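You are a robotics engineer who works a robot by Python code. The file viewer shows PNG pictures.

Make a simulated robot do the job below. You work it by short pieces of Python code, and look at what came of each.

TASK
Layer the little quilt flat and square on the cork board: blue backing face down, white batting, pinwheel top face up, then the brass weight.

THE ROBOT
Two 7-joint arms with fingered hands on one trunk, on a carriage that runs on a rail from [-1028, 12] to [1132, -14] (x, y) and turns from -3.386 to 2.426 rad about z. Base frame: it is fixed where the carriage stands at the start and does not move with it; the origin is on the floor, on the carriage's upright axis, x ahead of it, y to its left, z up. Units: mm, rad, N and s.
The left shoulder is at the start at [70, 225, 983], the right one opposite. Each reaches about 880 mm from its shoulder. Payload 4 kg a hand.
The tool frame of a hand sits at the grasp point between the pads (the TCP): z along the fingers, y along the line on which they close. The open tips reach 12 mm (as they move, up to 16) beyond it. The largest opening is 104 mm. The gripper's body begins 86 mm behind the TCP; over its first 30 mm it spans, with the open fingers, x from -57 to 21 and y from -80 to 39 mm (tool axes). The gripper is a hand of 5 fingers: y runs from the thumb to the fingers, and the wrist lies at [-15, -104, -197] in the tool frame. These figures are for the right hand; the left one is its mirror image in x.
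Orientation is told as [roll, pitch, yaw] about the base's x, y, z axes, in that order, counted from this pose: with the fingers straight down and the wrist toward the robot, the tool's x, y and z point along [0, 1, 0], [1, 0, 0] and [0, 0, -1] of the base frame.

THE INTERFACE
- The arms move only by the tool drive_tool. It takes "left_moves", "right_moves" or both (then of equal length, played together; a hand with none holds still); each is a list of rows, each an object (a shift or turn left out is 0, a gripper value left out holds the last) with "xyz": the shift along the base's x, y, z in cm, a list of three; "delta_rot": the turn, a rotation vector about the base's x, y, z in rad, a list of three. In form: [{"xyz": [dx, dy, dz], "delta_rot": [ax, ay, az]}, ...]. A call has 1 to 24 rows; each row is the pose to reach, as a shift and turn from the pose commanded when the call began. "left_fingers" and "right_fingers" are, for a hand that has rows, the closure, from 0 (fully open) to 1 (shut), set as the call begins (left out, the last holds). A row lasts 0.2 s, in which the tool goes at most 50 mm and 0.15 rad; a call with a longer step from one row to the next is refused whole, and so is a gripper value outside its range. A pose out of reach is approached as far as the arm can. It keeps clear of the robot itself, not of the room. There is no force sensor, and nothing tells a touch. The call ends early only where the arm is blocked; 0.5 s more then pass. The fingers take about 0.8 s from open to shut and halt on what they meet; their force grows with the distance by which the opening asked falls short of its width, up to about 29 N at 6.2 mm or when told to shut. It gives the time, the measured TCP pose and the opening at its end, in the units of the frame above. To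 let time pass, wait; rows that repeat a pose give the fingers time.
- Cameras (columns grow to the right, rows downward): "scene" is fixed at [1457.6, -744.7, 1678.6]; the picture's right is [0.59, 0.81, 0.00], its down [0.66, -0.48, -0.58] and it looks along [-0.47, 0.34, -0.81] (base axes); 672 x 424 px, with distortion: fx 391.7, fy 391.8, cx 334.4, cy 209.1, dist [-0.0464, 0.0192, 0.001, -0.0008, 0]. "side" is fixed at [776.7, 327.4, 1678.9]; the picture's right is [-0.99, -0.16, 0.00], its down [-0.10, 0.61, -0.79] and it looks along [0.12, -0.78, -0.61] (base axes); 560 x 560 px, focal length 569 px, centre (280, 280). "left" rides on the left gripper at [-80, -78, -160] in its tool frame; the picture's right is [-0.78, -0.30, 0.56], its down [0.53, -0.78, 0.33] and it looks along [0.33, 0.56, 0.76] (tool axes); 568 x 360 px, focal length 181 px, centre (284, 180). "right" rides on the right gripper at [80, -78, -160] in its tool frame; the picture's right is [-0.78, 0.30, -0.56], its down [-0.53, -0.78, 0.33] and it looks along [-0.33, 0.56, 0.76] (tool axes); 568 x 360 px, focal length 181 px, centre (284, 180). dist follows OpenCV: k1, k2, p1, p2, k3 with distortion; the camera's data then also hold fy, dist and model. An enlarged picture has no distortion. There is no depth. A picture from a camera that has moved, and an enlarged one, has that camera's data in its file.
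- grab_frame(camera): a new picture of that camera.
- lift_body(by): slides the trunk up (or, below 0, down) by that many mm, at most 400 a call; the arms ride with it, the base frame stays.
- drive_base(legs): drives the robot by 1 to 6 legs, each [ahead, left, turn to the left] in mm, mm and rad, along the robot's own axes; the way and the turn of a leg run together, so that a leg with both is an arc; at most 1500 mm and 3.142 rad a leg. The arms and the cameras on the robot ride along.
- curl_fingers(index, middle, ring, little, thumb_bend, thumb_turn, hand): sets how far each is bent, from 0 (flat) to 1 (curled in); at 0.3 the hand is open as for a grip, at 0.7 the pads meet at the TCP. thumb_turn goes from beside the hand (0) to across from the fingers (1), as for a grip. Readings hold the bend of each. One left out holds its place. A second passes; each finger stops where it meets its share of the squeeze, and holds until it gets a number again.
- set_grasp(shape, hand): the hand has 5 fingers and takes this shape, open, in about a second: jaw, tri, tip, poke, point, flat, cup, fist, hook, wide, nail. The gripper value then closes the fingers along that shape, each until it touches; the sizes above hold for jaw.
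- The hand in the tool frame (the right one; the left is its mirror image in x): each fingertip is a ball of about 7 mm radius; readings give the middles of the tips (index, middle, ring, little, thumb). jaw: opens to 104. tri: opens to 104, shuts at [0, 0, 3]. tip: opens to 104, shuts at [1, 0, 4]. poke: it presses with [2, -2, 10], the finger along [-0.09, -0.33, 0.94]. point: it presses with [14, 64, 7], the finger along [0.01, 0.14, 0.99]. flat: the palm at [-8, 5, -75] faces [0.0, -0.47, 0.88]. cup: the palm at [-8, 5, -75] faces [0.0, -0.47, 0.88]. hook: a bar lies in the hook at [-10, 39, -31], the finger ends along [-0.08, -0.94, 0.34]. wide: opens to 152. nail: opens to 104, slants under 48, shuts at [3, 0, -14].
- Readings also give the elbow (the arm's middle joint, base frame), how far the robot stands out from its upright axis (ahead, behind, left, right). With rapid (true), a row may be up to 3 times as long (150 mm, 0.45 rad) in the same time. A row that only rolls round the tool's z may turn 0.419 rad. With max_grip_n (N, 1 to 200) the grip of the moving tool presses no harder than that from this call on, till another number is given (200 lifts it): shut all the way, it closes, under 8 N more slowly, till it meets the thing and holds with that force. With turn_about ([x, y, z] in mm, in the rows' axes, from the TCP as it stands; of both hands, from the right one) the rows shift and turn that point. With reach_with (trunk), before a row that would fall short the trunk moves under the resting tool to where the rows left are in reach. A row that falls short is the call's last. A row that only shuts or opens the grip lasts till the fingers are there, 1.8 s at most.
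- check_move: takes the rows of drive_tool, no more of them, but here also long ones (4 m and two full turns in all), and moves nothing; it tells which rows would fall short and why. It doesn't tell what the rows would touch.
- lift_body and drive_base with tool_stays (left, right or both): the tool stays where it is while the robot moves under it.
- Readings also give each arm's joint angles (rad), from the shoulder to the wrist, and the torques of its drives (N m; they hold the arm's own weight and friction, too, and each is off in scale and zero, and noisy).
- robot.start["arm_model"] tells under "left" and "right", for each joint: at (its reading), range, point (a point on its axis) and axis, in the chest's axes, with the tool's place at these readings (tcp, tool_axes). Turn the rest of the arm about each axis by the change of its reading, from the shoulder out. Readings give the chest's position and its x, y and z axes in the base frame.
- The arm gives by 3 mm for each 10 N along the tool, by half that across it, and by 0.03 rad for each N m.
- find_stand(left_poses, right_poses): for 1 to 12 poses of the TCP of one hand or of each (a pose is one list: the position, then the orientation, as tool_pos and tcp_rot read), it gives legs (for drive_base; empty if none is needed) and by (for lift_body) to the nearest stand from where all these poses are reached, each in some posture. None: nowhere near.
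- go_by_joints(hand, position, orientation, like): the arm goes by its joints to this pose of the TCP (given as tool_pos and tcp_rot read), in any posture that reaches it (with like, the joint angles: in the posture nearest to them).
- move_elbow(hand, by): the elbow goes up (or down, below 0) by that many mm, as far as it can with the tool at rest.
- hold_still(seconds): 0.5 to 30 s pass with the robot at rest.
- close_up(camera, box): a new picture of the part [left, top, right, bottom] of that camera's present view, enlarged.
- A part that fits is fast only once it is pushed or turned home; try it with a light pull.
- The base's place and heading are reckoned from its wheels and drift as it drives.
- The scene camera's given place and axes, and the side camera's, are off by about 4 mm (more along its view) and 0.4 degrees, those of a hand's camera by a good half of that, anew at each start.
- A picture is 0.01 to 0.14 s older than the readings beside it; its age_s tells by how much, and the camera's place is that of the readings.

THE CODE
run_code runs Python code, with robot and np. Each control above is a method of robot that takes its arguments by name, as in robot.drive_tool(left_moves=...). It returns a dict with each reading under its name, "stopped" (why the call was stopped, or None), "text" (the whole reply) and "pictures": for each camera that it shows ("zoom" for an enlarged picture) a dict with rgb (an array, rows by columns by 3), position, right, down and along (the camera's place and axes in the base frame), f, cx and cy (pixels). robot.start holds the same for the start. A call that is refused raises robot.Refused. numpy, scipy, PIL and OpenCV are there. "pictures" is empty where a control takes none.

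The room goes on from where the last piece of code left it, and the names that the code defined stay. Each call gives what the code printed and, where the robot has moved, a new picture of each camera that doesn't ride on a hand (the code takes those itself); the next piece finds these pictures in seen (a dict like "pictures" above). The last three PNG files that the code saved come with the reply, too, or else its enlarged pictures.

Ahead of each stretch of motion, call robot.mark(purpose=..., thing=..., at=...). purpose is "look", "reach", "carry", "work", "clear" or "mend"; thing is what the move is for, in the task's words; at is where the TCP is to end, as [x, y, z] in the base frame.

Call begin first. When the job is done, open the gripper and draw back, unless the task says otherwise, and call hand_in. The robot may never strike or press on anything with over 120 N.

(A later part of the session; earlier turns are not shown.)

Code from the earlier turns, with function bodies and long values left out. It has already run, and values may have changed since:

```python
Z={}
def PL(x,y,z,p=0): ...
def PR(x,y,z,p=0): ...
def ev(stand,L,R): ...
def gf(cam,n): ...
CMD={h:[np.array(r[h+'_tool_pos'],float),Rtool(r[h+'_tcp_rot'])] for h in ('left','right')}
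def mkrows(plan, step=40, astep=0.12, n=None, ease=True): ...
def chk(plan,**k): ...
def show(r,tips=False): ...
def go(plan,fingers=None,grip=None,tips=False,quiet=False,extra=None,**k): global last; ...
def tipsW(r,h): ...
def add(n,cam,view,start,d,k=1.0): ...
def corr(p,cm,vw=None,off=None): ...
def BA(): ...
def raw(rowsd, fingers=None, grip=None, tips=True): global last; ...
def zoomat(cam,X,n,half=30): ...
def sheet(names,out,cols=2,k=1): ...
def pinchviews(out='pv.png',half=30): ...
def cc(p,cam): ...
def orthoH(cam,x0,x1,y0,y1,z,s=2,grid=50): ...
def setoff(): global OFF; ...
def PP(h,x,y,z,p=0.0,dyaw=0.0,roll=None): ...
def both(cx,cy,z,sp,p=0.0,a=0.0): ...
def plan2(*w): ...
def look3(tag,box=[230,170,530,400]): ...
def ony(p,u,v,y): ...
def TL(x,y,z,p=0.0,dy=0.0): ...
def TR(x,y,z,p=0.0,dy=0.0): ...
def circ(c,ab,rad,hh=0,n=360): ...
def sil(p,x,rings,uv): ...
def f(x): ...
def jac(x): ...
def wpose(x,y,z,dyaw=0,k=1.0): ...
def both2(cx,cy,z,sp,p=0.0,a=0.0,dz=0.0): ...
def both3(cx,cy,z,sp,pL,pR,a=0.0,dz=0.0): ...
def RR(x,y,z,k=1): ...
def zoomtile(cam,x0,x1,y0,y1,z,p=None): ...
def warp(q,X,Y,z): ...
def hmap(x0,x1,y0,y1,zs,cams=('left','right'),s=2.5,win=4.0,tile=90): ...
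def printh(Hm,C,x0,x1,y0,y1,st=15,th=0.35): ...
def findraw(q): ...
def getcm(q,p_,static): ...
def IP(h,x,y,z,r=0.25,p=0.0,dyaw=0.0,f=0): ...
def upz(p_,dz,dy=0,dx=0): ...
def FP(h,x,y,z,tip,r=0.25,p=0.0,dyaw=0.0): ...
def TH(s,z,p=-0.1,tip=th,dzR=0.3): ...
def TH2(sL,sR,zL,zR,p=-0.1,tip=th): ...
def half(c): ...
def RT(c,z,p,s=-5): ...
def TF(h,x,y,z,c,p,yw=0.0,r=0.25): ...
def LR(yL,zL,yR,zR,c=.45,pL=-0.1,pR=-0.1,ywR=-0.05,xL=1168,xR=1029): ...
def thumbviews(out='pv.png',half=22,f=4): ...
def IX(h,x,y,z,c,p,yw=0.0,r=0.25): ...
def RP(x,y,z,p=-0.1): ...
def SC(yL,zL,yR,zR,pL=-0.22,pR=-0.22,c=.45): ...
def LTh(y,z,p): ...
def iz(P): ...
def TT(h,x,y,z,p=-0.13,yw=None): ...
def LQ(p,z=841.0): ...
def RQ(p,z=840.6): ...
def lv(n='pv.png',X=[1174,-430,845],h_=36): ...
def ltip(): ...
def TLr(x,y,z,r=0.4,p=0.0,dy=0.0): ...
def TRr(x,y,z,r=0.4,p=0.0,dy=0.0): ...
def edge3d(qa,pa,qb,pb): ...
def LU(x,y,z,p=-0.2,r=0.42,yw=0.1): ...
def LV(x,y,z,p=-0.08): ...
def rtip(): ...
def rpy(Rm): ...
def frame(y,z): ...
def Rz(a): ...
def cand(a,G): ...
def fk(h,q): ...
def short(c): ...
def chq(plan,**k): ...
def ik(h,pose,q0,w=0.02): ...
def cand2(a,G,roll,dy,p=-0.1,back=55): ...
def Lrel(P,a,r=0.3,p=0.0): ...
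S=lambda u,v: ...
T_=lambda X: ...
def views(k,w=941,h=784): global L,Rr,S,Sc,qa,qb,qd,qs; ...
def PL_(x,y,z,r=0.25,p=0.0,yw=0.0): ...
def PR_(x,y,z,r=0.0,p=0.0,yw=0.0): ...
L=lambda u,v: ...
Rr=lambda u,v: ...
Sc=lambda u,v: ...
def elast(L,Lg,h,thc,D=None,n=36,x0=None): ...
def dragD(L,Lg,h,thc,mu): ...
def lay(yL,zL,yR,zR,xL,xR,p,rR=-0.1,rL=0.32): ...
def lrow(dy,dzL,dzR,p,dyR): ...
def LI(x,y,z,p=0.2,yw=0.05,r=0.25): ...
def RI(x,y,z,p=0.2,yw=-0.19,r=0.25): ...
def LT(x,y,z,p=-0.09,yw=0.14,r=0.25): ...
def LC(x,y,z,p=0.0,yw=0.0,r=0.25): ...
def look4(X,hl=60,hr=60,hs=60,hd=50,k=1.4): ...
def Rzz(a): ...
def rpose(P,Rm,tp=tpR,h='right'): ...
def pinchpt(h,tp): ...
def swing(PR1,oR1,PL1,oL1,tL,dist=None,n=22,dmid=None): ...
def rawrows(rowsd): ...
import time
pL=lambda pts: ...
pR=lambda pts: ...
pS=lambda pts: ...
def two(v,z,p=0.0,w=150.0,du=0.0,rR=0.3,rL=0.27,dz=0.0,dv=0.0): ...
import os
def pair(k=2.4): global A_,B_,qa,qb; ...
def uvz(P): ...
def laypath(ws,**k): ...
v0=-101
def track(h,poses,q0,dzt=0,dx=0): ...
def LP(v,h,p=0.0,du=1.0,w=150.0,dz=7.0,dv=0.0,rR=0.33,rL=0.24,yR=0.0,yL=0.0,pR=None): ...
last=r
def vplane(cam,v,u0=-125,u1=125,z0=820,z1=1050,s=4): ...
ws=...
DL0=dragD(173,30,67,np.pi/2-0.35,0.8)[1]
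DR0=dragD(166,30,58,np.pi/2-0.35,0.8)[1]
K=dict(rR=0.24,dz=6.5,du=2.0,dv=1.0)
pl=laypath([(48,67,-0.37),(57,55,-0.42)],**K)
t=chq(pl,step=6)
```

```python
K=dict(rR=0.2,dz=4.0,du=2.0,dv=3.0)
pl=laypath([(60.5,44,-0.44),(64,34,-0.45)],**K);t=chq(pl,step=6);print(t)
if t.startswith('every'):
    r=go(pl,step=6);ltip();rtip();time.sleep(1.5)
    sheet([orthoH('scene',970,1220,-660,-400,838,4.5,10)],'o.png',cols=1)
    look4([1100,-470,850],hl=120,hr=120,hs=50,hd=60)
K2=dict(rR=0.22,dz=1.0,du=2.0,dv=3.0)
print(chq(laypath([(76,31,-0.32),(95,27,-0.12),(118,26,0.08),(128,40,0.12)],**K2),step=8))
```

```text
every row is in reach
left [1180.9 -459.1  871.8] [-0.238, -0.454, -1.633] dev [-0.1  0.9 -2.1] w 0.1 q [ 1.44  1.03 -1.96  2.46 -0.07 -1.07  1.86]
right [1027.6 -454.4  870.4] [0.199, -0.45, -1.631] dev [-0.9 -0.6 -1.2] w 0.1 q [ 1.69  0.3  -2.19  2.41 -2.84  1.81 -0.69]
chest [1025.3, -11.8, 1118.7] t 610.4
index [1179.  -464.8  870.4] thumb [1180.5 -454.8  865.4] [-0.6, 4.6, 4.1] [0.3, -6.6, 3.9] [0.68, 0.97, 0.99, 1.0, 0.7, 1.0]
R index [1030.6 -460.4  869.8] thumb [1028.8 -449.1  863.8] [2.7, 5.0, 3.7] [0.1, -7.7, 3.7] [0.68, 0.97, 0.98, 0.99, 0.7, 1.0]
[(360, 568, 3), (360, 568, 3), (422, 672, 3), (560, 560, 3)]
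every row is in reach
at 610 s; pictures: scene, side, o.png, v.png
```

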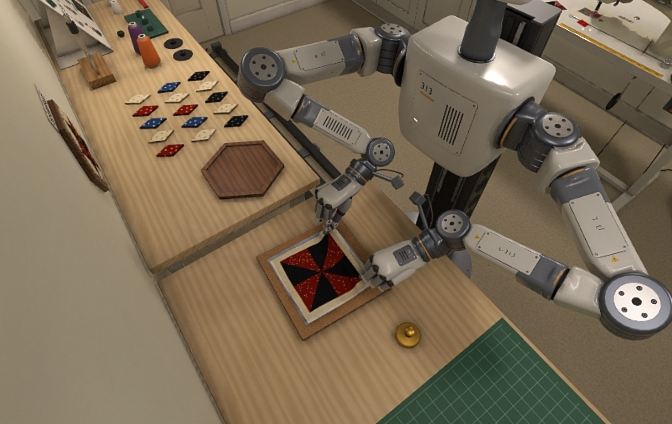

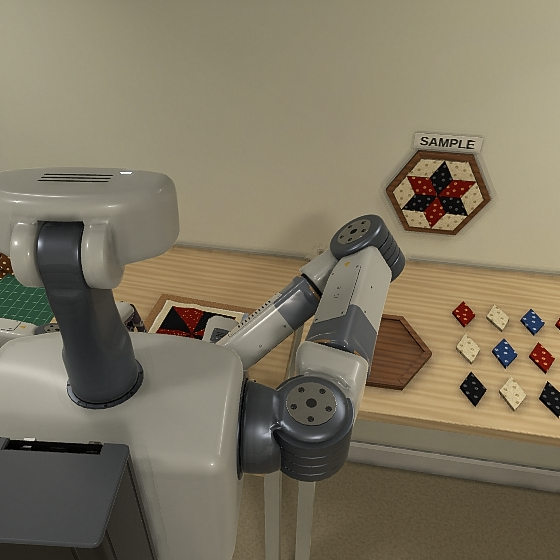

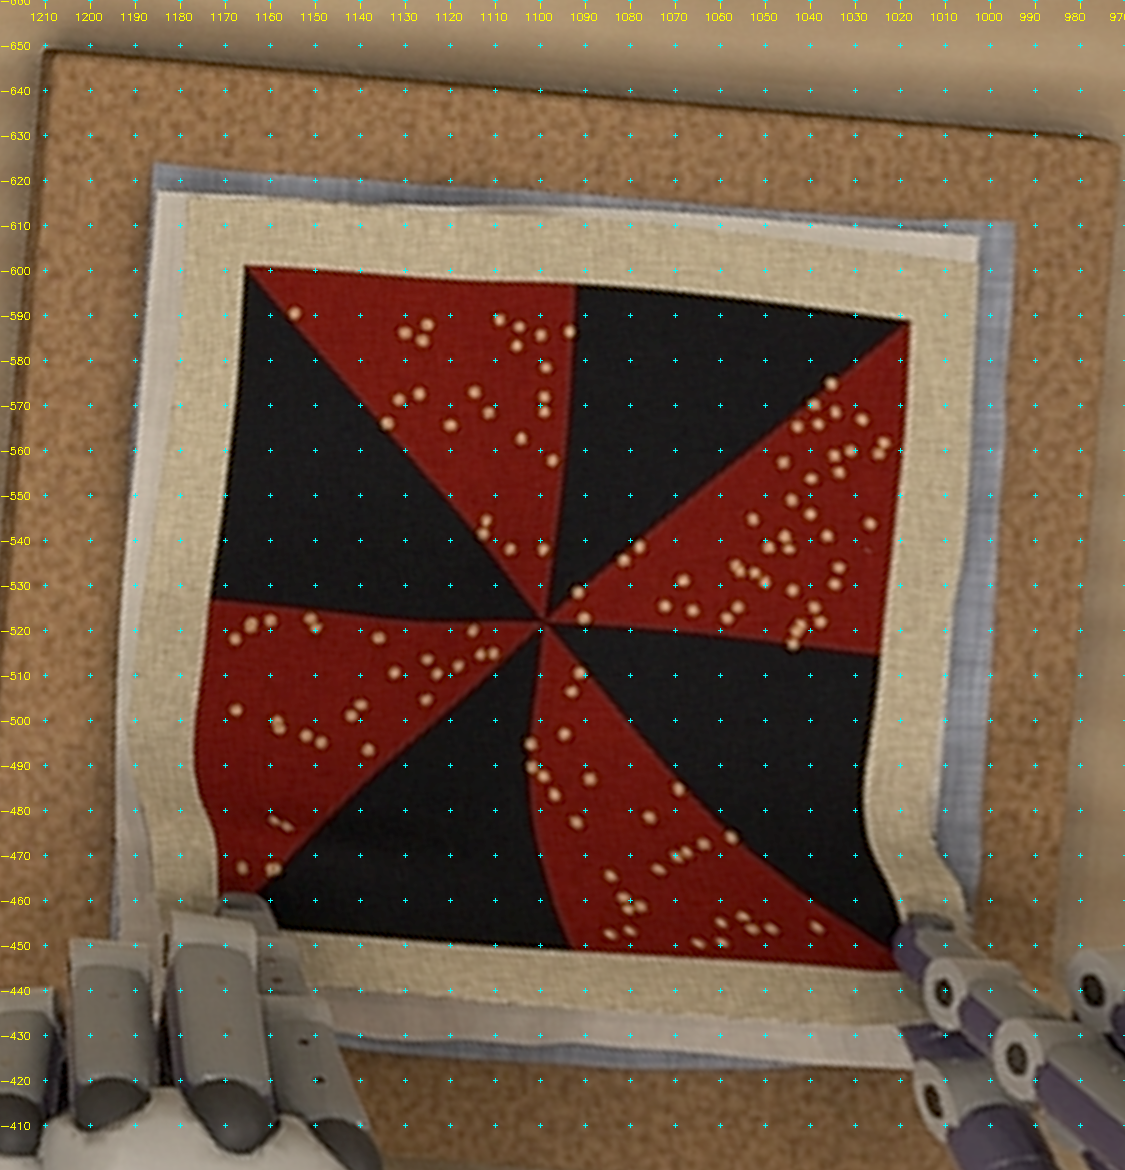

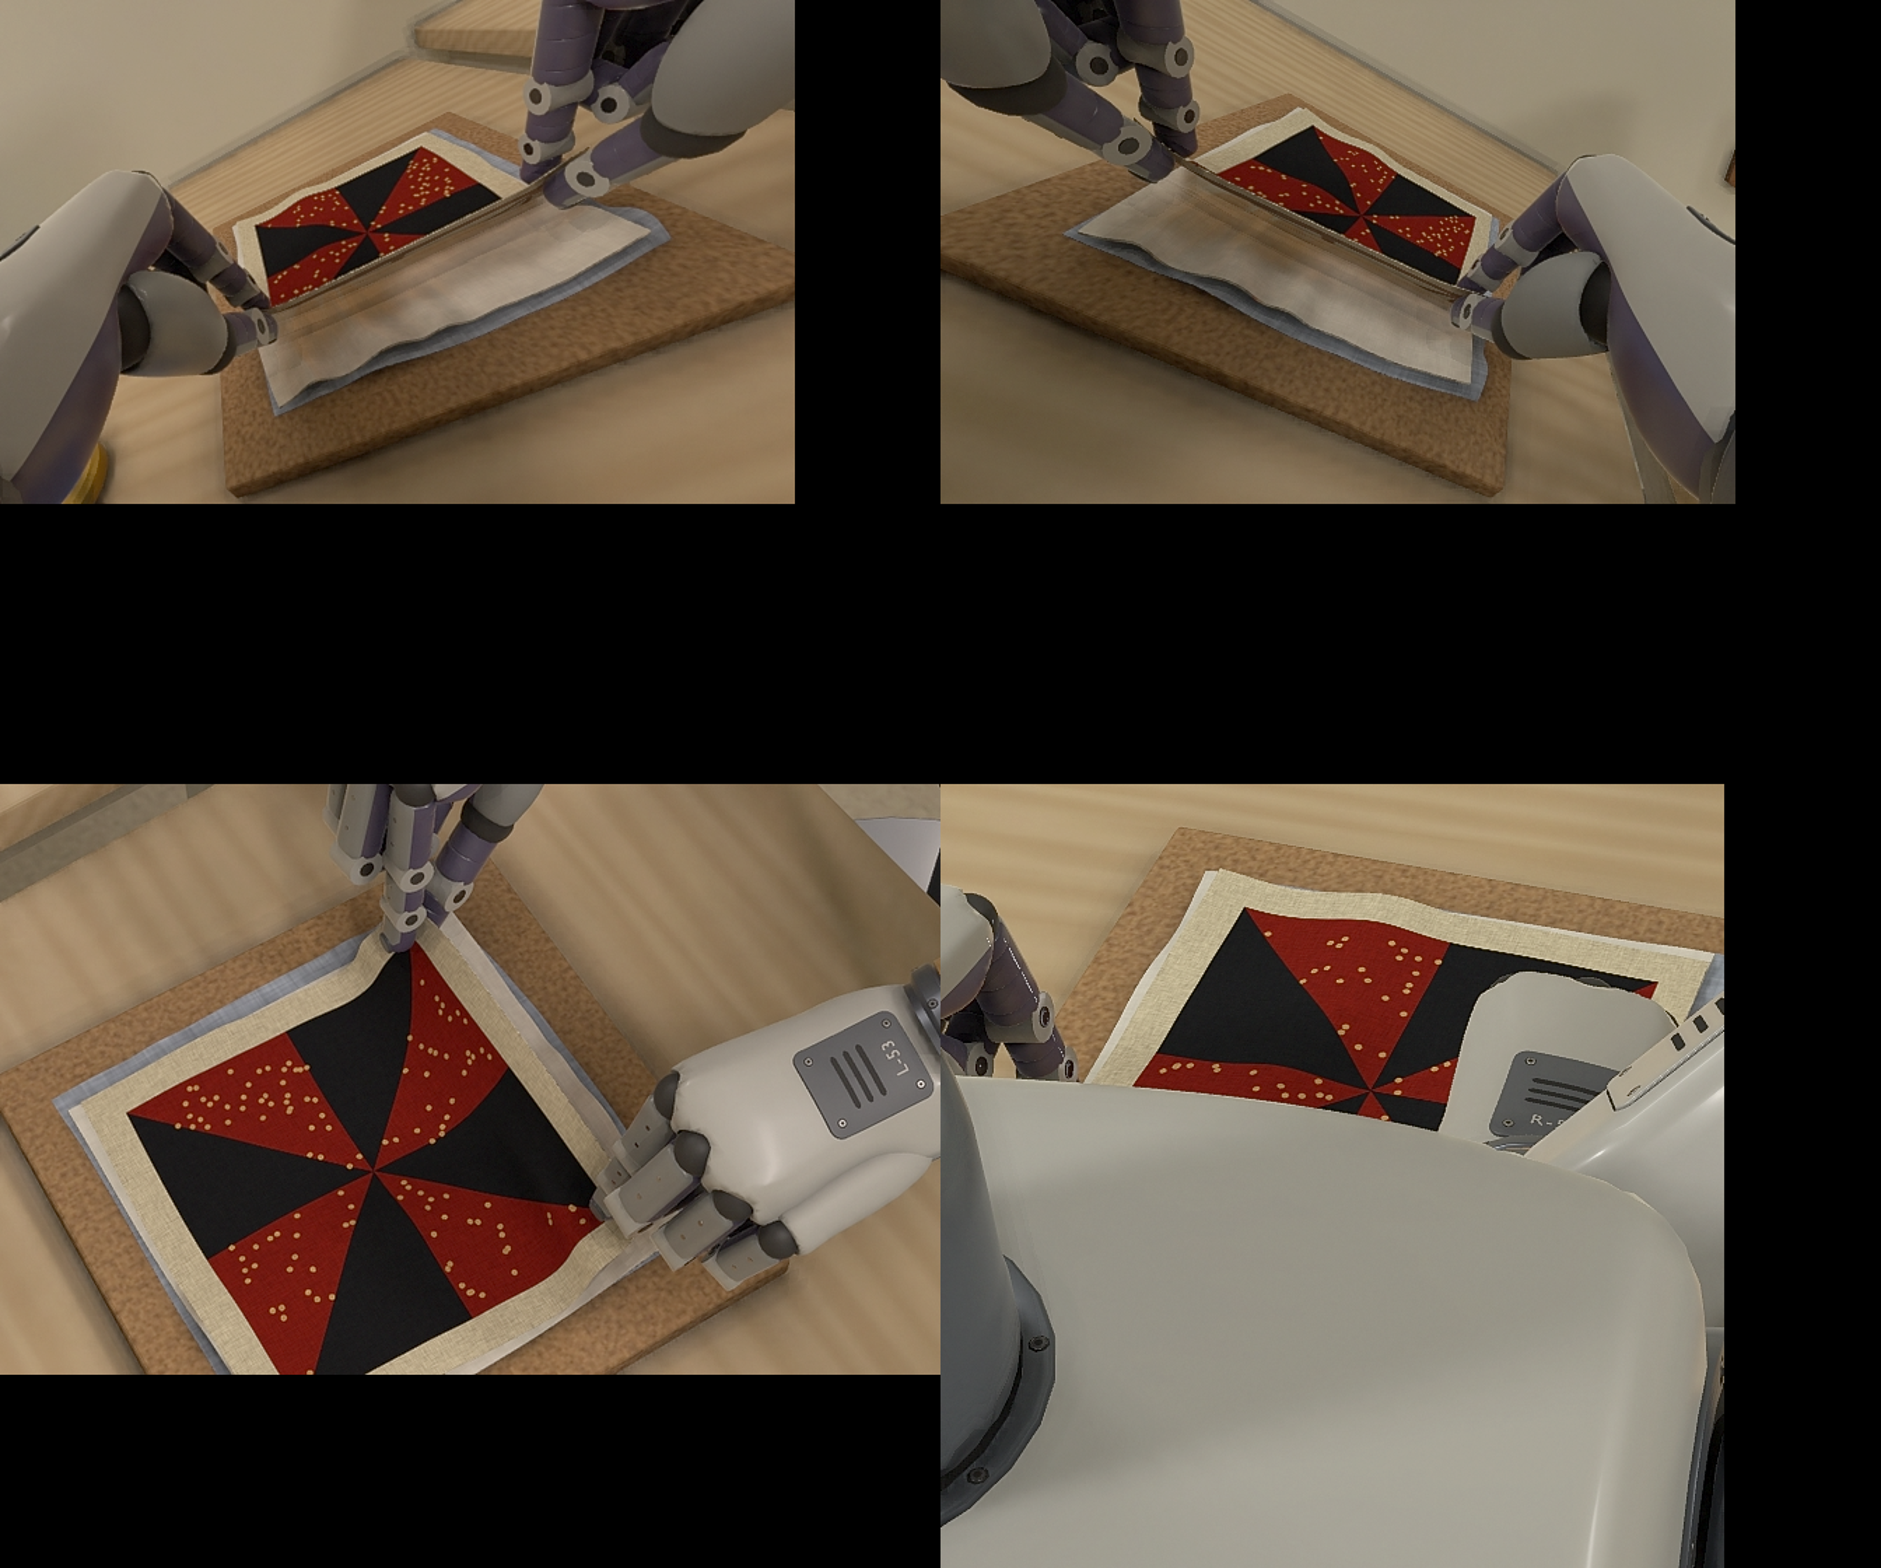

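```python
robot.mark(purpose='clear',thing='pinwheel top',at=[float(x) for x in LP(128,40,0.12,**K2)[0][:3]])
cur={h:[list(CMD[h][0])+rpy(CMD[h][1])]*2 for h in('left','right')}
r=raw(cur,fingers={'left':0.8,'right':0.8},tips=False);ltip();rtip()
op=min(last['left_fingertips'][0][1]-last['left_fingertips'][4][1],last['right_fingertips'][0][1]-last['right_fingertips'][4][1]);print(op)
if op>28:
    r=go(laypath([(76,32,-0.32),(95,28,-0.12),(118,28,0.08),(128,40,0.12)],**K2),step=8);ltip();rtip();time.sleep(2)
sheet([orthoH('scene',970,1230,-660,-390,838,4.5,10)],'o.png',cols=1)
look4([1100,-480,845],hl=110,hr=110,hs=50,hd=60)
```

```text
left [1181.  -459.3  872.1] [-0.238, -0.454, -1.633] dev [-0.   0.7 -1.8] w 21.5 q [ 1.44  1.03 -1.96  2.46 -0.07 -1.07  1.86]
right [1027.4 -454.5  870.7] [0.199, -0.45, -1.631] dev [-1.1 -0.7 -0.9] w 23.1 q [ 1.69  0.3  -2.19  2.41 -2.83  1.81 -0.69]
chest [1025.2, -11.8, 1118.7] t 611.5
index [1179.3 -476.7  876.6] thumb [1181.2 -442.9  861.2] [0.3, 17.7, 3.7] [-0.2, -19.5, 2.7] [0.61, 0.93, 0.95, 0.96, 0.61, 1.0]
R index [1026.8 -471.5  874.8] thumb [1028.5 -438.3  859.7] [-0.3, 17.1, 3.7] [-0.4, -19.4, 2.8] [0.62, 0.93, 0.95, 0.96, 0.61, 1.0]
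36.5
left [1184.8 -396.2  878.6] [-0.237, 0.116, -1.635] dev [-0.2  2.2 -0.7] w 21.5 q [ 1.78  1.   -1.97  2.45  0.95 -1.03  1.56]
right [1032.7 -391.8  879.3] [0.224, 0.117, -1.634] dev [ 0.3  0.4 -0.8] w 23.1 q [ 1.75  0.5  -1.9   2.43 -2.21  1.43 -0.86]
chest [1025.6, -12.3, 1116.8] t 614.2
index [1183.1 -413.3  872.9] thumb [1185.2 -376.5  878.3] [0.3, 17.7, 3.7] [-0.2, -19.5, 2.7] [0.61, 0.93, 0.95, 0.96, 0.61, 1.0]
R index [1032.2 -408.4  873.7] thumb [1034.2 -372.3  878.8] [-0.3, 17.1, 3.7] [-0.4, -19.4, 2.8] [0.62, 0.93, 0.95, 0.96, 0.61, 1.0]
[(360, 568, 3), (360, 568, 3), (422, 672, 3), (560, 560, 3)]
at 614 s; pictures: scene, side, o.png, v.png
```

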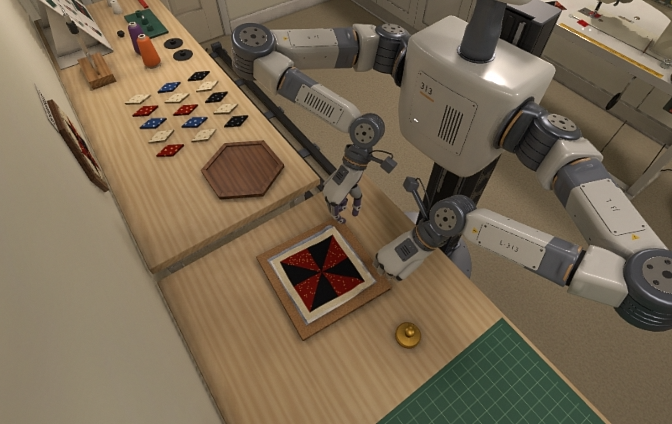

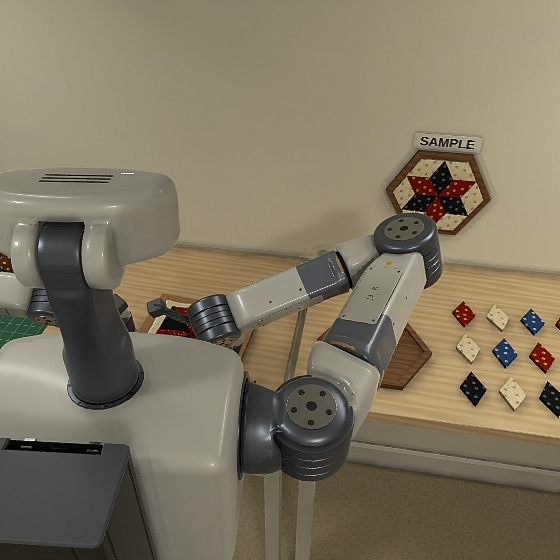

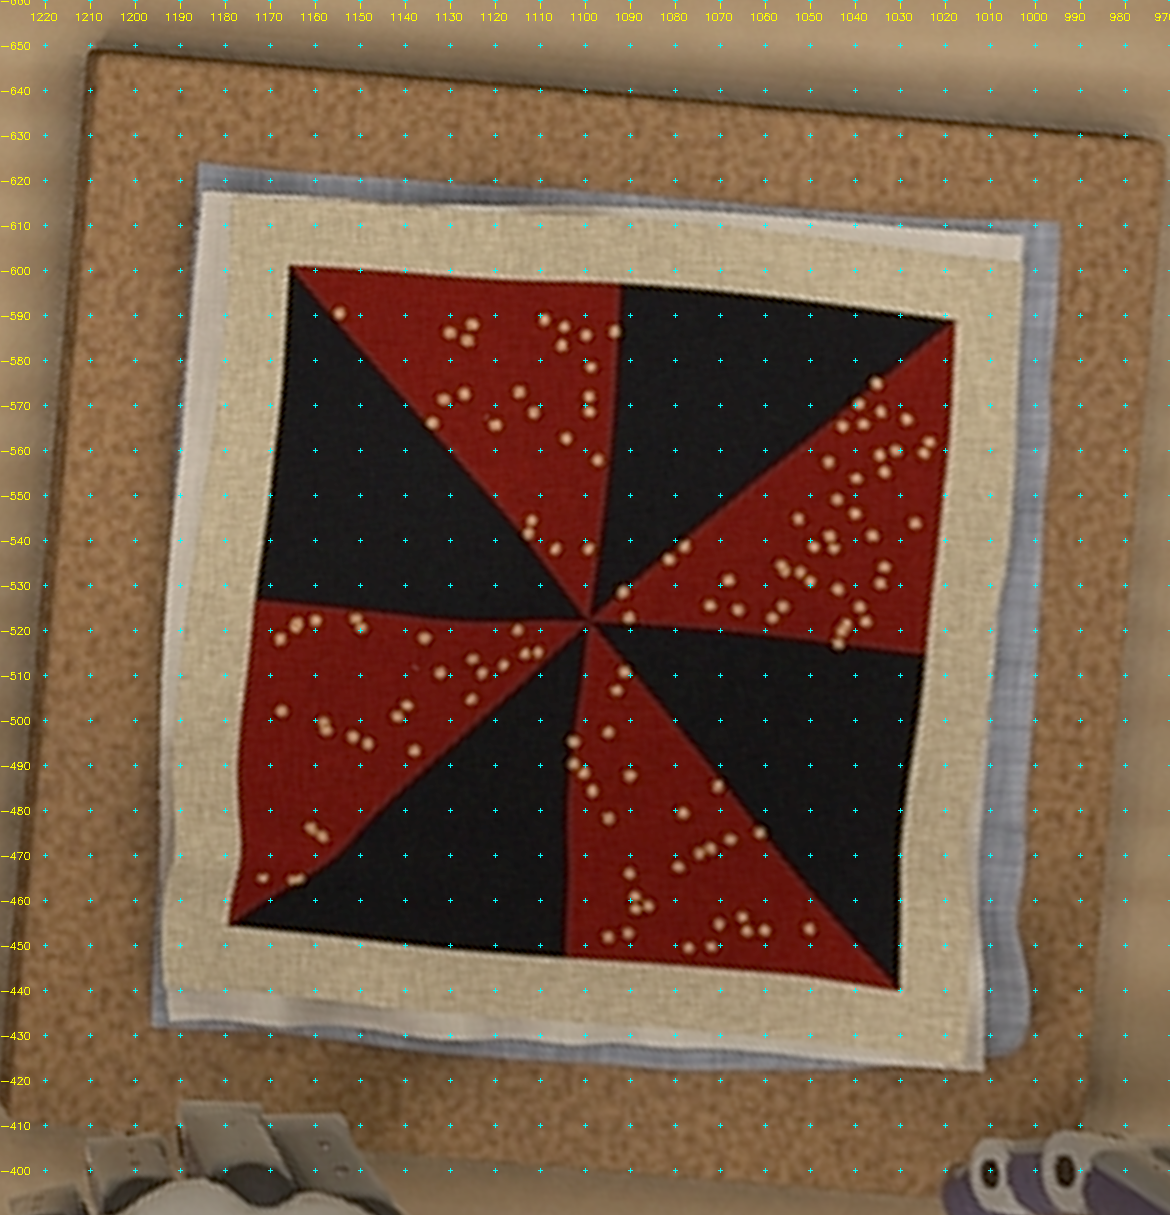

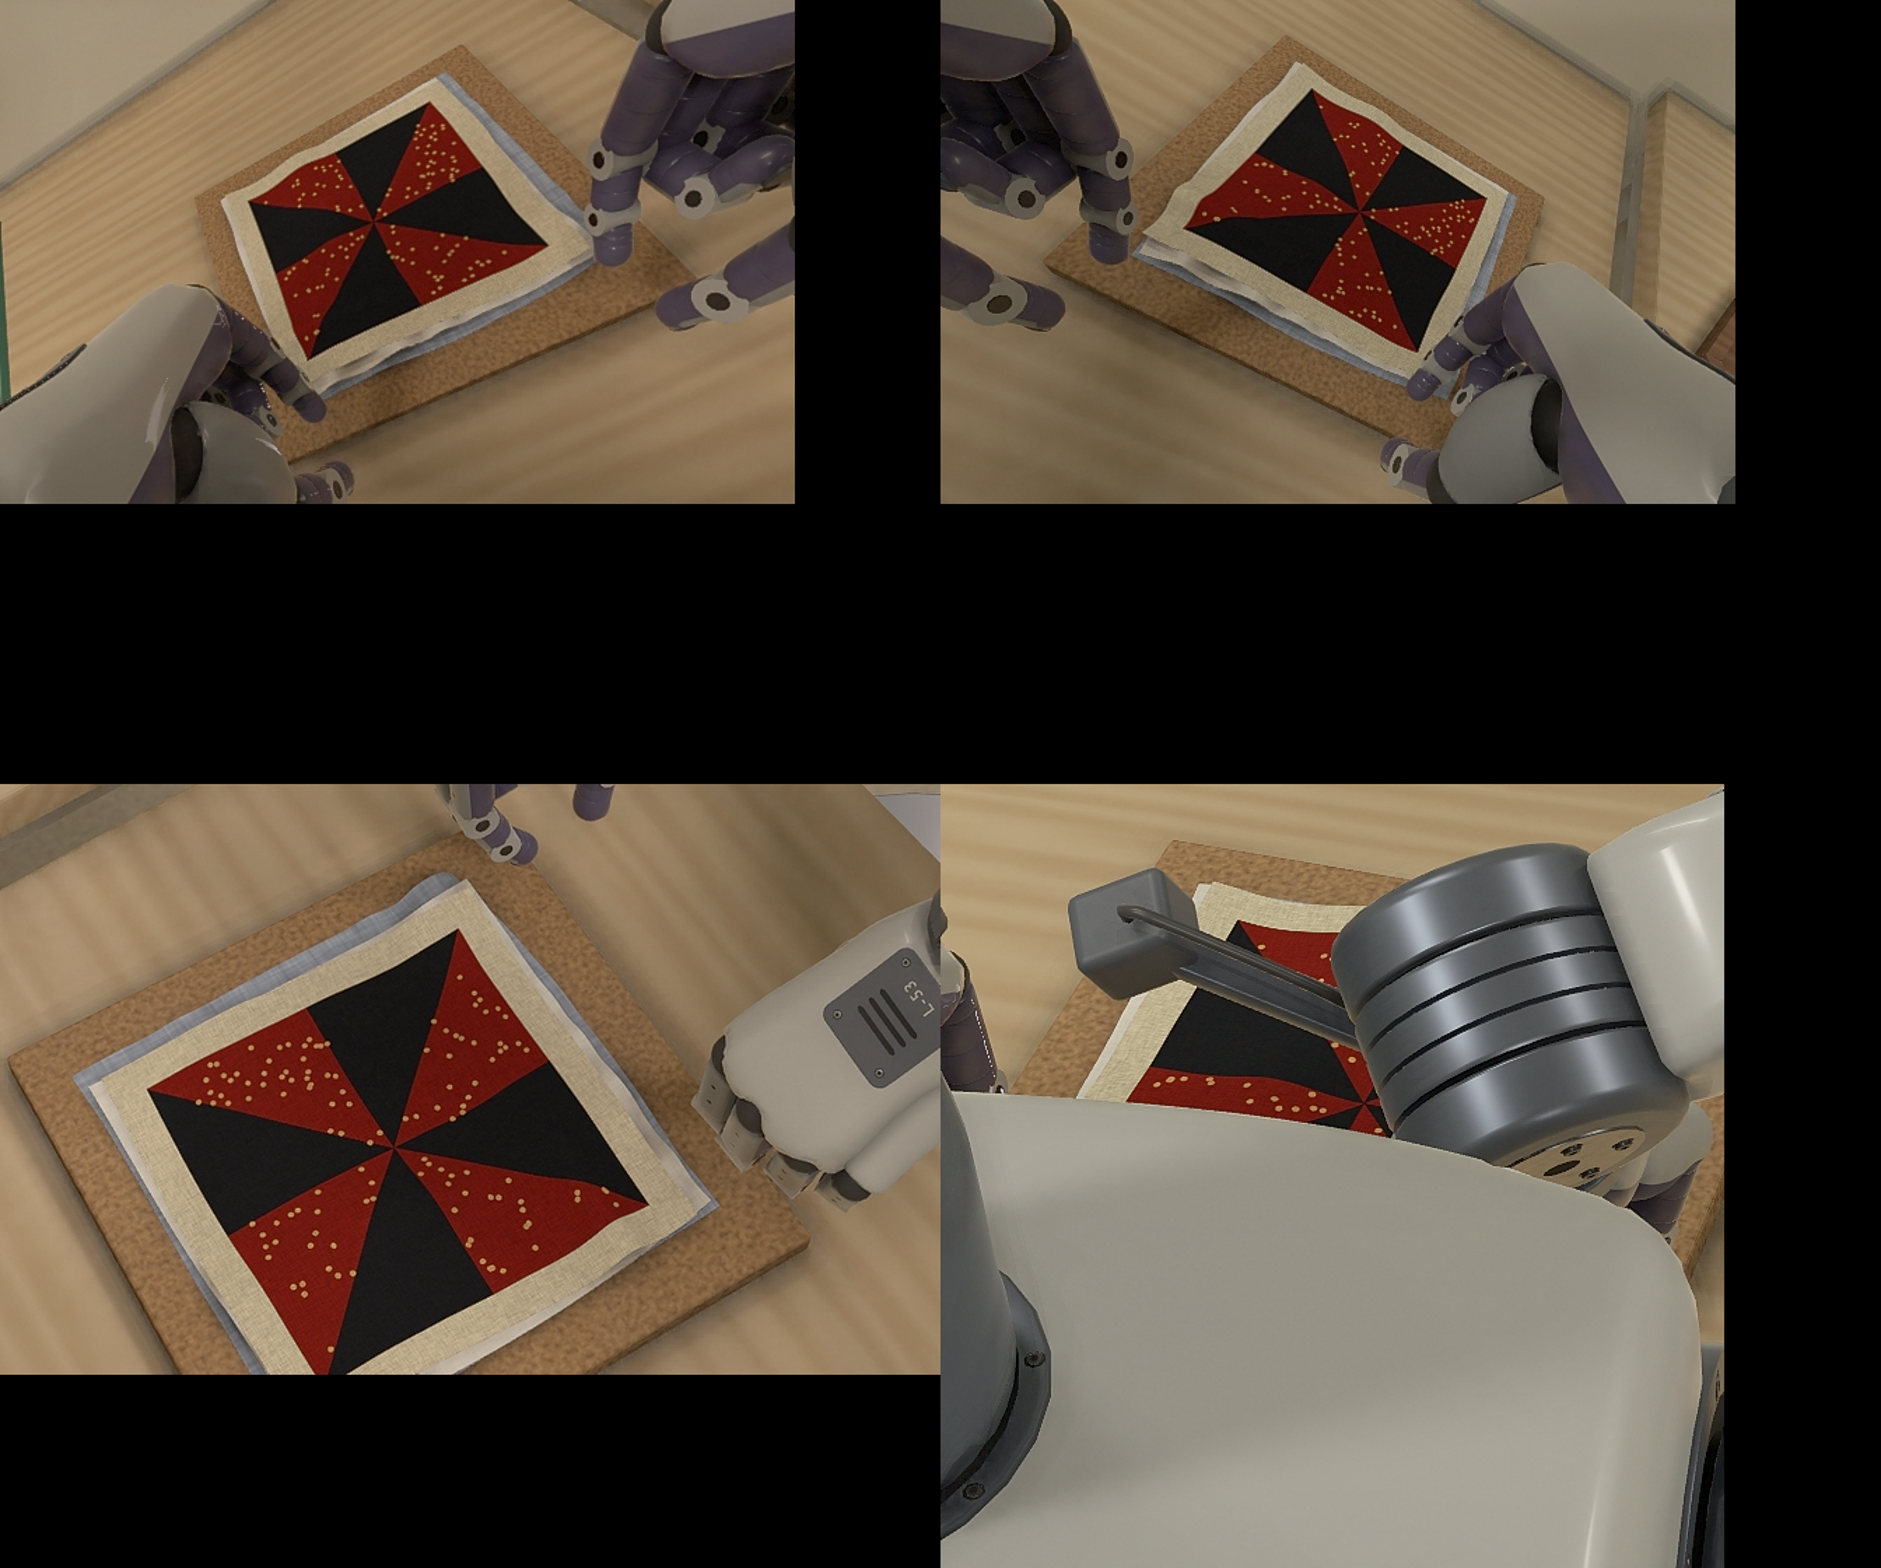

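```python
Hm,Cm=hmap(1005,1200,-620,-420,list(np.arange(832,858,0.5)),win=3.0,tile=70)
printh(Hm,Cm,1005,1200,-620,-420,st=10,th=0.3)
zoomat('left',[1170,-465,842],'zleft',32);zoomat('right',[1170,-465,842],'zright',24)
sheet(['zleft','zright'],'v.png',cols=1,k=2.4);os.remove('zleft.png');os.remove('zright.png')
```

```text
1195 1185 1175 1165 1155 1145 1135 1125 1115 1105 1095 1085 1075 1065 1055 1045 1035 1025 1015
-615  4.0  7.5 27.5 27.5 27.5 27.5 27.5 27.5 27.5 27.0 26.0 26.0 26.5 27.5 27.5 27.5 25.5 27.5 24.5
-605  5.0  7.5 19.0 19.5  6.5  2.0  2.0  2.0 19.5 17.0    .  3.0    .    .    .    .    .    .    .
-595  2.5  5.0  8.5 25.5  8.5  5.5  8.5 10.5 27.5 23.5 12.0  2.0  2.0  2.0  9.5  8.0    .    .    .
-585  3.5  6.5  8.5  8.5  8.5  8.5  3.5  9.0 24.5 27.5  7.5  6.0  8.5  7.5  6.5  5.0  3.5  2.0  9.0
-575  5.0  8.5  8.5  8.5 10.5 11.0  9.0 10.5 27.5 27.5  7.5  7.5 17.0 16.0  2.0  6.0 16.5  8.5  9.5
-565  6.0  8.5  8.0  8.0 14.0 12.0 10.5 10.5 11.0 10.0  7.5 27.5 25.0  2.0  2.0 25.0 25.0 10.0 10.0
-555  6.0  8.0  7.5  7.5  8.5 14.5 14.0 14.0 12.0  8.5  7.5    .  2.0  2.0  3.0  8.0  9.5  8.5  8.5
-545  4.5  7.0  7.0  7.5    .    . 16.5 15.5 10.5  9.0  7.0  3.0  3.0  3.5  6.0  6.0  8.0  9.0 12.0
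-535  4.0  6.0  6.0  7.5  4.5  3.0  6.0 13.5 11.5  8.5  6.5  2.5  4.0  7.5  8.5  9.5  8.5  8.0 11.5
-525  3.5  5.0  5.5 13.0 16.0    .    . 18.0 13.0 10.0  6.0    .  8.0  8.0  8.5  6.0  7.5  8.0  9.5
-515  3.5  5.0  5.5  5.0  8.5  9.0  9.5 27.0 21.5  4.5  8.0  5.0 25.0 23.5 24.5  7.5    .  8.0  8.0
-505  3.5  5.0  5.5  6.5  8.5  8.0  9.0  3.0  3.0  5.5  6.0  9.5  7.5 14.0 13.0  9.0  7.5  7.5  9.0
-495  3.5  5.5  5.5  7.5 22.5  9.5  5.0  4.5  5.5  5.5  5.0 10.0 10.0 26.0 24.5 24.0  7.5  7.5  9.5
-485  6.5  7.5  7.5 11.0  6.0  6.0  7.0    .  7.0  6.5  6.0  5.5 10.0  9.5  4.0  7.5  7.5  8.0  8.5
-475 15.5 11.0 11.0 10.0  7.5  8.5    .    .  7.5  7.5  6.5  7.0  5.5 10.0  8.5    .  8.0  8.0 11.5
-465    .  9.5  9.5  9.5  2.0  2.0  2.0  2.0  9.0  8.5  8.0  8.5  5.0  7.5 10.0  9.5  9.5  9.5 26.5
-455 17.0  6.5  2.5 14.0 18.0 19.5 17.5 14.5 10.0  9.0  9.0  7.0  8.0  8.0 10.5 11.5 10.5 21.5    .
-445    . 23.5 16.5 21.0 27.5 27.5 27.5 27.5 24.5  9.5 10.0 11.0  8.5  9.0 10.0 13.5 12.0  7.0    .
-435 26.0  2.0  4.5 11.5  4.0  2.0  3.0 12.0  2.0 27.5 27.5 26.0 24.5 25.5 24.0  8.5 11.5    . 20.5
-425 27.5 27.0  2.0 17.5 27.0  2.0 10.5 18.5  7.0  3.0 14.5  2.0 16.5  8.5  4.5  2.0  2.0    .    .
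at 614 s; pictures: v.png
```

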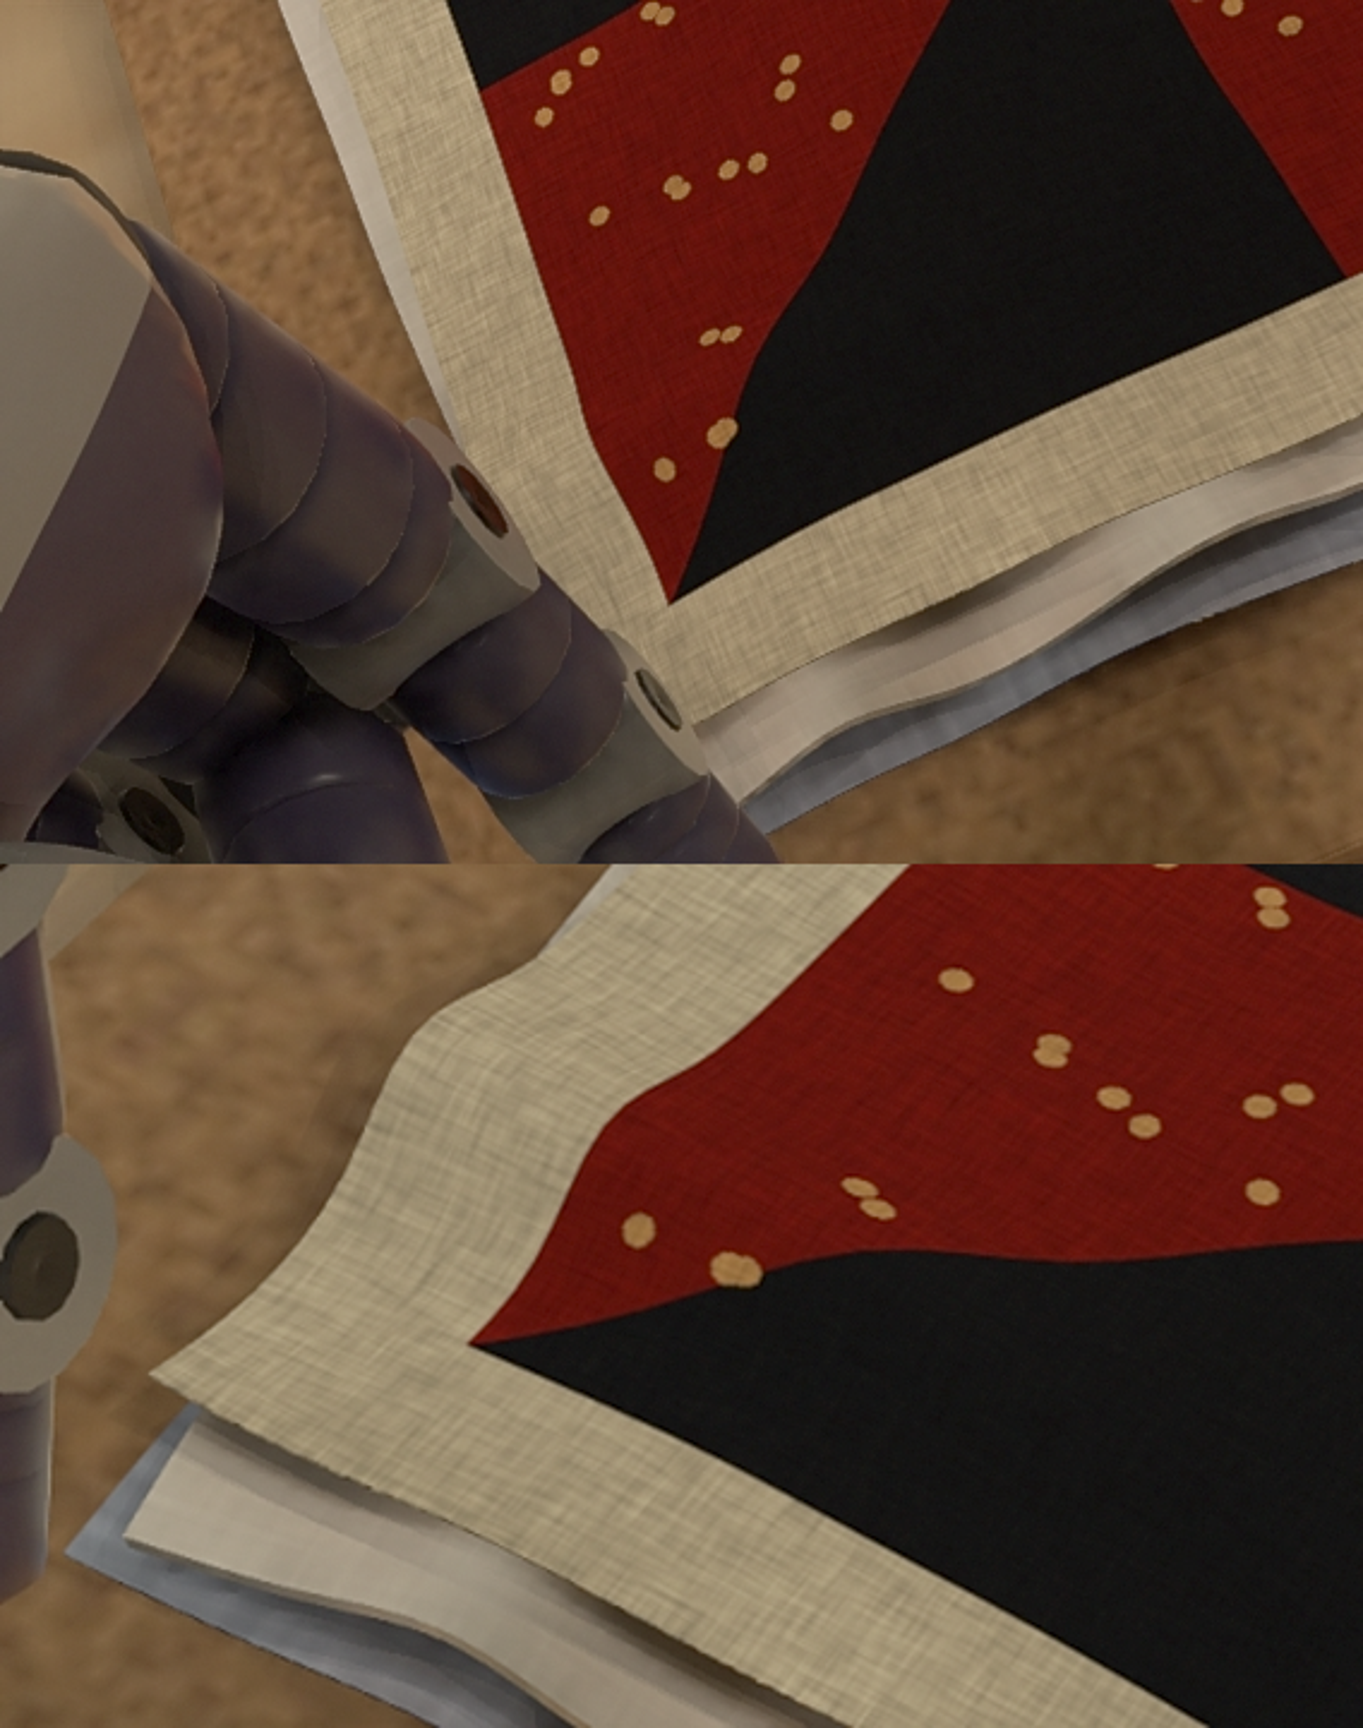

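```python
ims={c:orthoH(c,990,1210,-630,-410,839,4,0) for c in('left','right','scene')}
sheet([ims['left'],ims['right']],'o.png',k=1.0)
from scipy import ndimage as ndi
def dots(im):
    im=im.astype(float);g=im[...,1];r_=im[...,0]
    red=((r_>1.8*g+5)&(r_>35)).astype(np.uint8);red=ndi.binary_fill_holes(red)
    m=red&(g>55);lab,n=ndi.label(m);out=[]
    for i in range(1,n+1):
        a=(lab==i).sum()
        if 30<a<500: y,x=ndi.center_of_mass(lab==i);out.append((1210-x/4,-630+y/4,a))
    return np.array(out)
D={c:dots(ims[c]) for c in ims};print({c:len(D[c]) for c in D})
cams={c:cc(robot.grab_frame(camera=c)['pictures'][c],c) for c in ims}
def ray3(c,p):
    o=np.array(cams[c]['position'],float);v=np.array([p[0],p[1],839.])-o;return o,v/np.linalg.norm(v)
def tri3(rs):
    A=np.zeros((3,3));b=np.zeros(3)
    for o,v in rs: M=np.eye(3)-np.outer(v,v);A+=M;b+=M@o
    X=np.linalg.solve(A,b);return X,max(np.linalg.norm((np.eye(3)-np.outer(v,v))@(X-o)) for o,v in rs)
res=[]
for p in D['left']:
    best=None
    for q_ in D['right']:
        if np.hypot(*(p[:2]-q_[:2]))>12: continue
        for s_ in D['scene']:
            if np.hypot(*(p[:2]-s_[:2]))>14: continue
            X,e=tri3([ray3('left',p),ray3('right',q_),ray3('scene',s_)])
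            if best is None or e<best[1]: best=(X,e)
    if best and best[1]<2.0: res.append(np.r_[best[0],best[1]])
res=np.array(res);print(len(res));print(res[np.lexsort((res[:,0],np.round(res[:,1]/20)))].round(1).tolist())
```

```text
{'left': 93, 'right': 96, 'scene': 100}
92
[[1156.4, -590.1, 838.5, 1.5], [1101.6, -573.2, 843.2, 1.0], [1102.9, -587.4, 836.6, 1.3], [1107.7, -584.3, 842.7, 0.9], [1108.1, -588.8, 836.7, 0.8], [1111.9, -589.3, 841.2, 1.4], [1115.0, -572.7, 837.9, 1.1], [1117.9, -573.5, 842.1, 1.4], [1128.7, -585.6, 843.7, 0.8], [1129.9, -573.0, 841.6, 1.5], [1130.2, -586.5, 839.4, 0.9], [1132.8, -586.3, 840.9, 1.5], [1134.1, -571.5, 840.8, 1.5], [1025.4, -560.5, 837.8, 1.3], [1031.2, -566.8, 829.5, 0.9], [1032.6, -561.1, 842.4, 1.1], [1033.3, -558.5, 835.7, 1.2], [1034.3, -555.9, 840.7, 0.9], [1037.3, -566.1, 838.8, 1.2], [1039.3, -565.6, 837.2, 1.3], [1043.9, -565.1, 837.2, 1.3], [1046.9, -557.1, 837.1, 1.2], [1099.2, -557.7, 838.8, 1.4], [1101.4, -569.1, 840.7, 0.9], [1106.7, -562.9, 840.3, 1.4], [1123.3, -566.3, 842.5, 1.4], [1027.6, -543.5, 836.9, 1.3], [1035.4, -530.4, 838.2, 0.9], [1035.8, -530.9, 839.7, 0.8], [1040.9, -545.6, 836.9, 1.2], [1043.1, -547.3, 843.0, 1.2], [1045.8, -540.2, 835.8, 1.2], [1047.7, -542.4, 843.0, 1.2], [1050.0, -538.1, 836.8, 1.2], [1050.9, -532.0, 834.8, 0.9], [1053.7, -544.4, 836.9, 1.3], [1053.9, -533.2, 835.4, 1.1], [1057.0, -533.4, 836.9, 1.2], [1069.1, -530.7, 836.8, 1.2], [1100.9, -537.8, 838.2, 1.4], [1109.8, -543.3, 834.1, 1.4], [1038.7, -521.7, 837.2, 1.2], [1039.9, -524.9, 837.0, 1.2], [1044.7, -528.7, 837.0, 1.2], [1044.9, -528.9, 851.8, 1.2], [1058.3, -523.1, 838.5, 0.8], [1058.6, -522.9, 837.3, 1.2], [1067.0, -524.1, 836.9, 1.2], [1073.3, -525.0, 836.9, 1.3], [1113.0, -514.8, 837.7, 0.7], [1113.9, -518.8, 833.3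, 1.3], [1117.3, -520.2, 839.9, 1.3], [1120.5, -512.4, 840.0, 1.3], [1125.9, -513.2, 837.9, 1.1], [1128.0, -514.3, 841.7, 1.4], [1135.3, -511.3, 842.2, 1.4], [1138.7, -519.0, 841.9, 1.4], [1152.4, -521.5, 839.4, 1.4], [1163.0, -521.7, 837.8, 1.4], [1165.9, -520.8, 838.6, 1.5], [1169.4, -517.7, 838.6, 1.4], [1094.0, -506.1, 836.8, 1.3], [1095.8, -496.8, 836.8, 1.3], [1128.0, -505.2, 840.9, 1.4], [1140.8, -493.9, 841.6, 1.4], [1143.1, -502.5, 842.6, 0.7], [1144.4, -501.4, 841.3, 1.4], [1151.9, -496.5, 838.7, 0.6], [1153.9, -496.6, 840.7, 1.4], [1159.9, -498.7, 839.9, 1.4], [1169.1, -501.7, 838.7, 1.5], [1068.7, -473.0, 837.1, 1.2], [1074.4, -470.5, 837.6, 0.7], [1079.3, -478.9, 837.1, 1.2], [1091.0, -487.1, 837.0, 1.3], [1096.1, -477.9, 837.7, 1.3], [1099.6, -483.9, 837.2, 1.3], [1101.4, -487.8, 837.2, 1.3], [1163.1, -476.5, 844.0, 1.4], [1051.0, -453.2, 837.0, 1.1], [1061.2, -452.9, 837.4, 1.1], [1066.1, -453.5, 839.7, 1.1], [1066.2, -456.0, 837.7, 1.2], [1073.4, -451.7, 842.5, 1.1], [1080.8, -467.3, 838.2, 1.3], [1090.7, -458.9, 840.8, 0.6], [1091.8, -466.0, 838.7, 1.2], [1092.3, -452.8, 839.2, 1.2], [1096.9, -452.1, 839.5, 1.3], [1174.9, -466.2, 843.5, 1.4], [1073.5, -449.6, 838.3, 1.2], [1078.6, -449.5, 838.5, 1.2]]
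at 614 s; pictures: o.png
```

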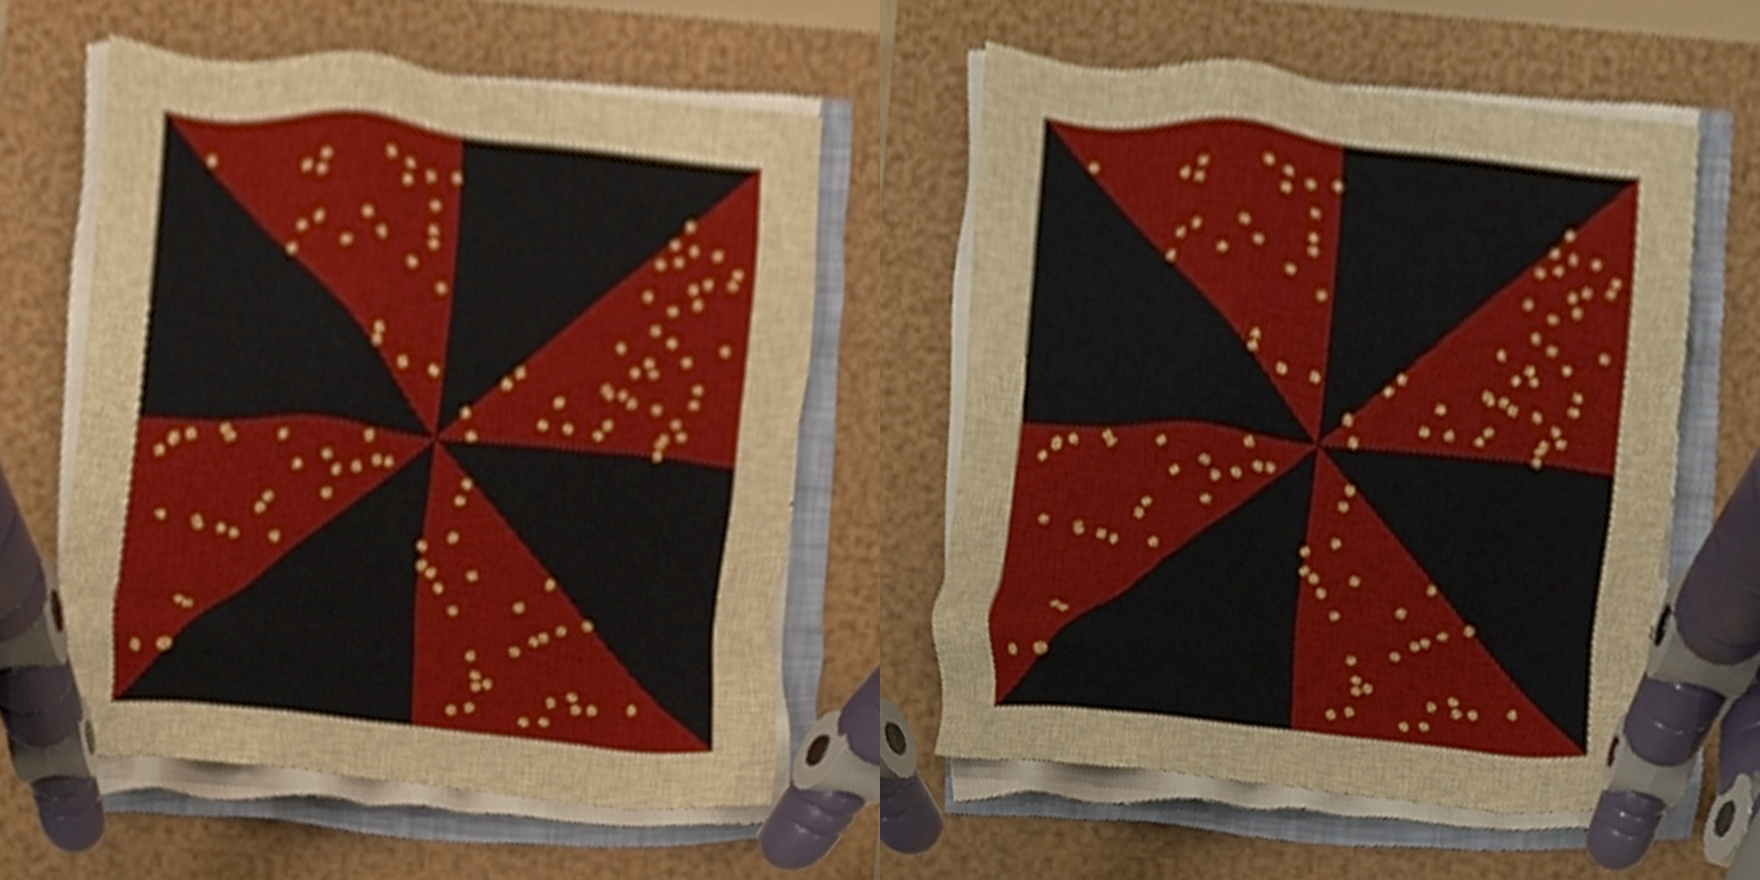

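```python
zoomat('right',[1185,-470,842],'zright',24);zoomat('scene',[1185,-470,842],'zscene',14)
sheet(['zright','zscene'],'v.png',cols=1,k=2.0);os.remove('zscene.png');os.remove('zright.png');print(Z['zright']['rgb'].shape,Z['zscene']['rgb'].shape)
```

```text
(360, 568, 3) (422, 672, 3)
at 614 s; pictures: v.png
```

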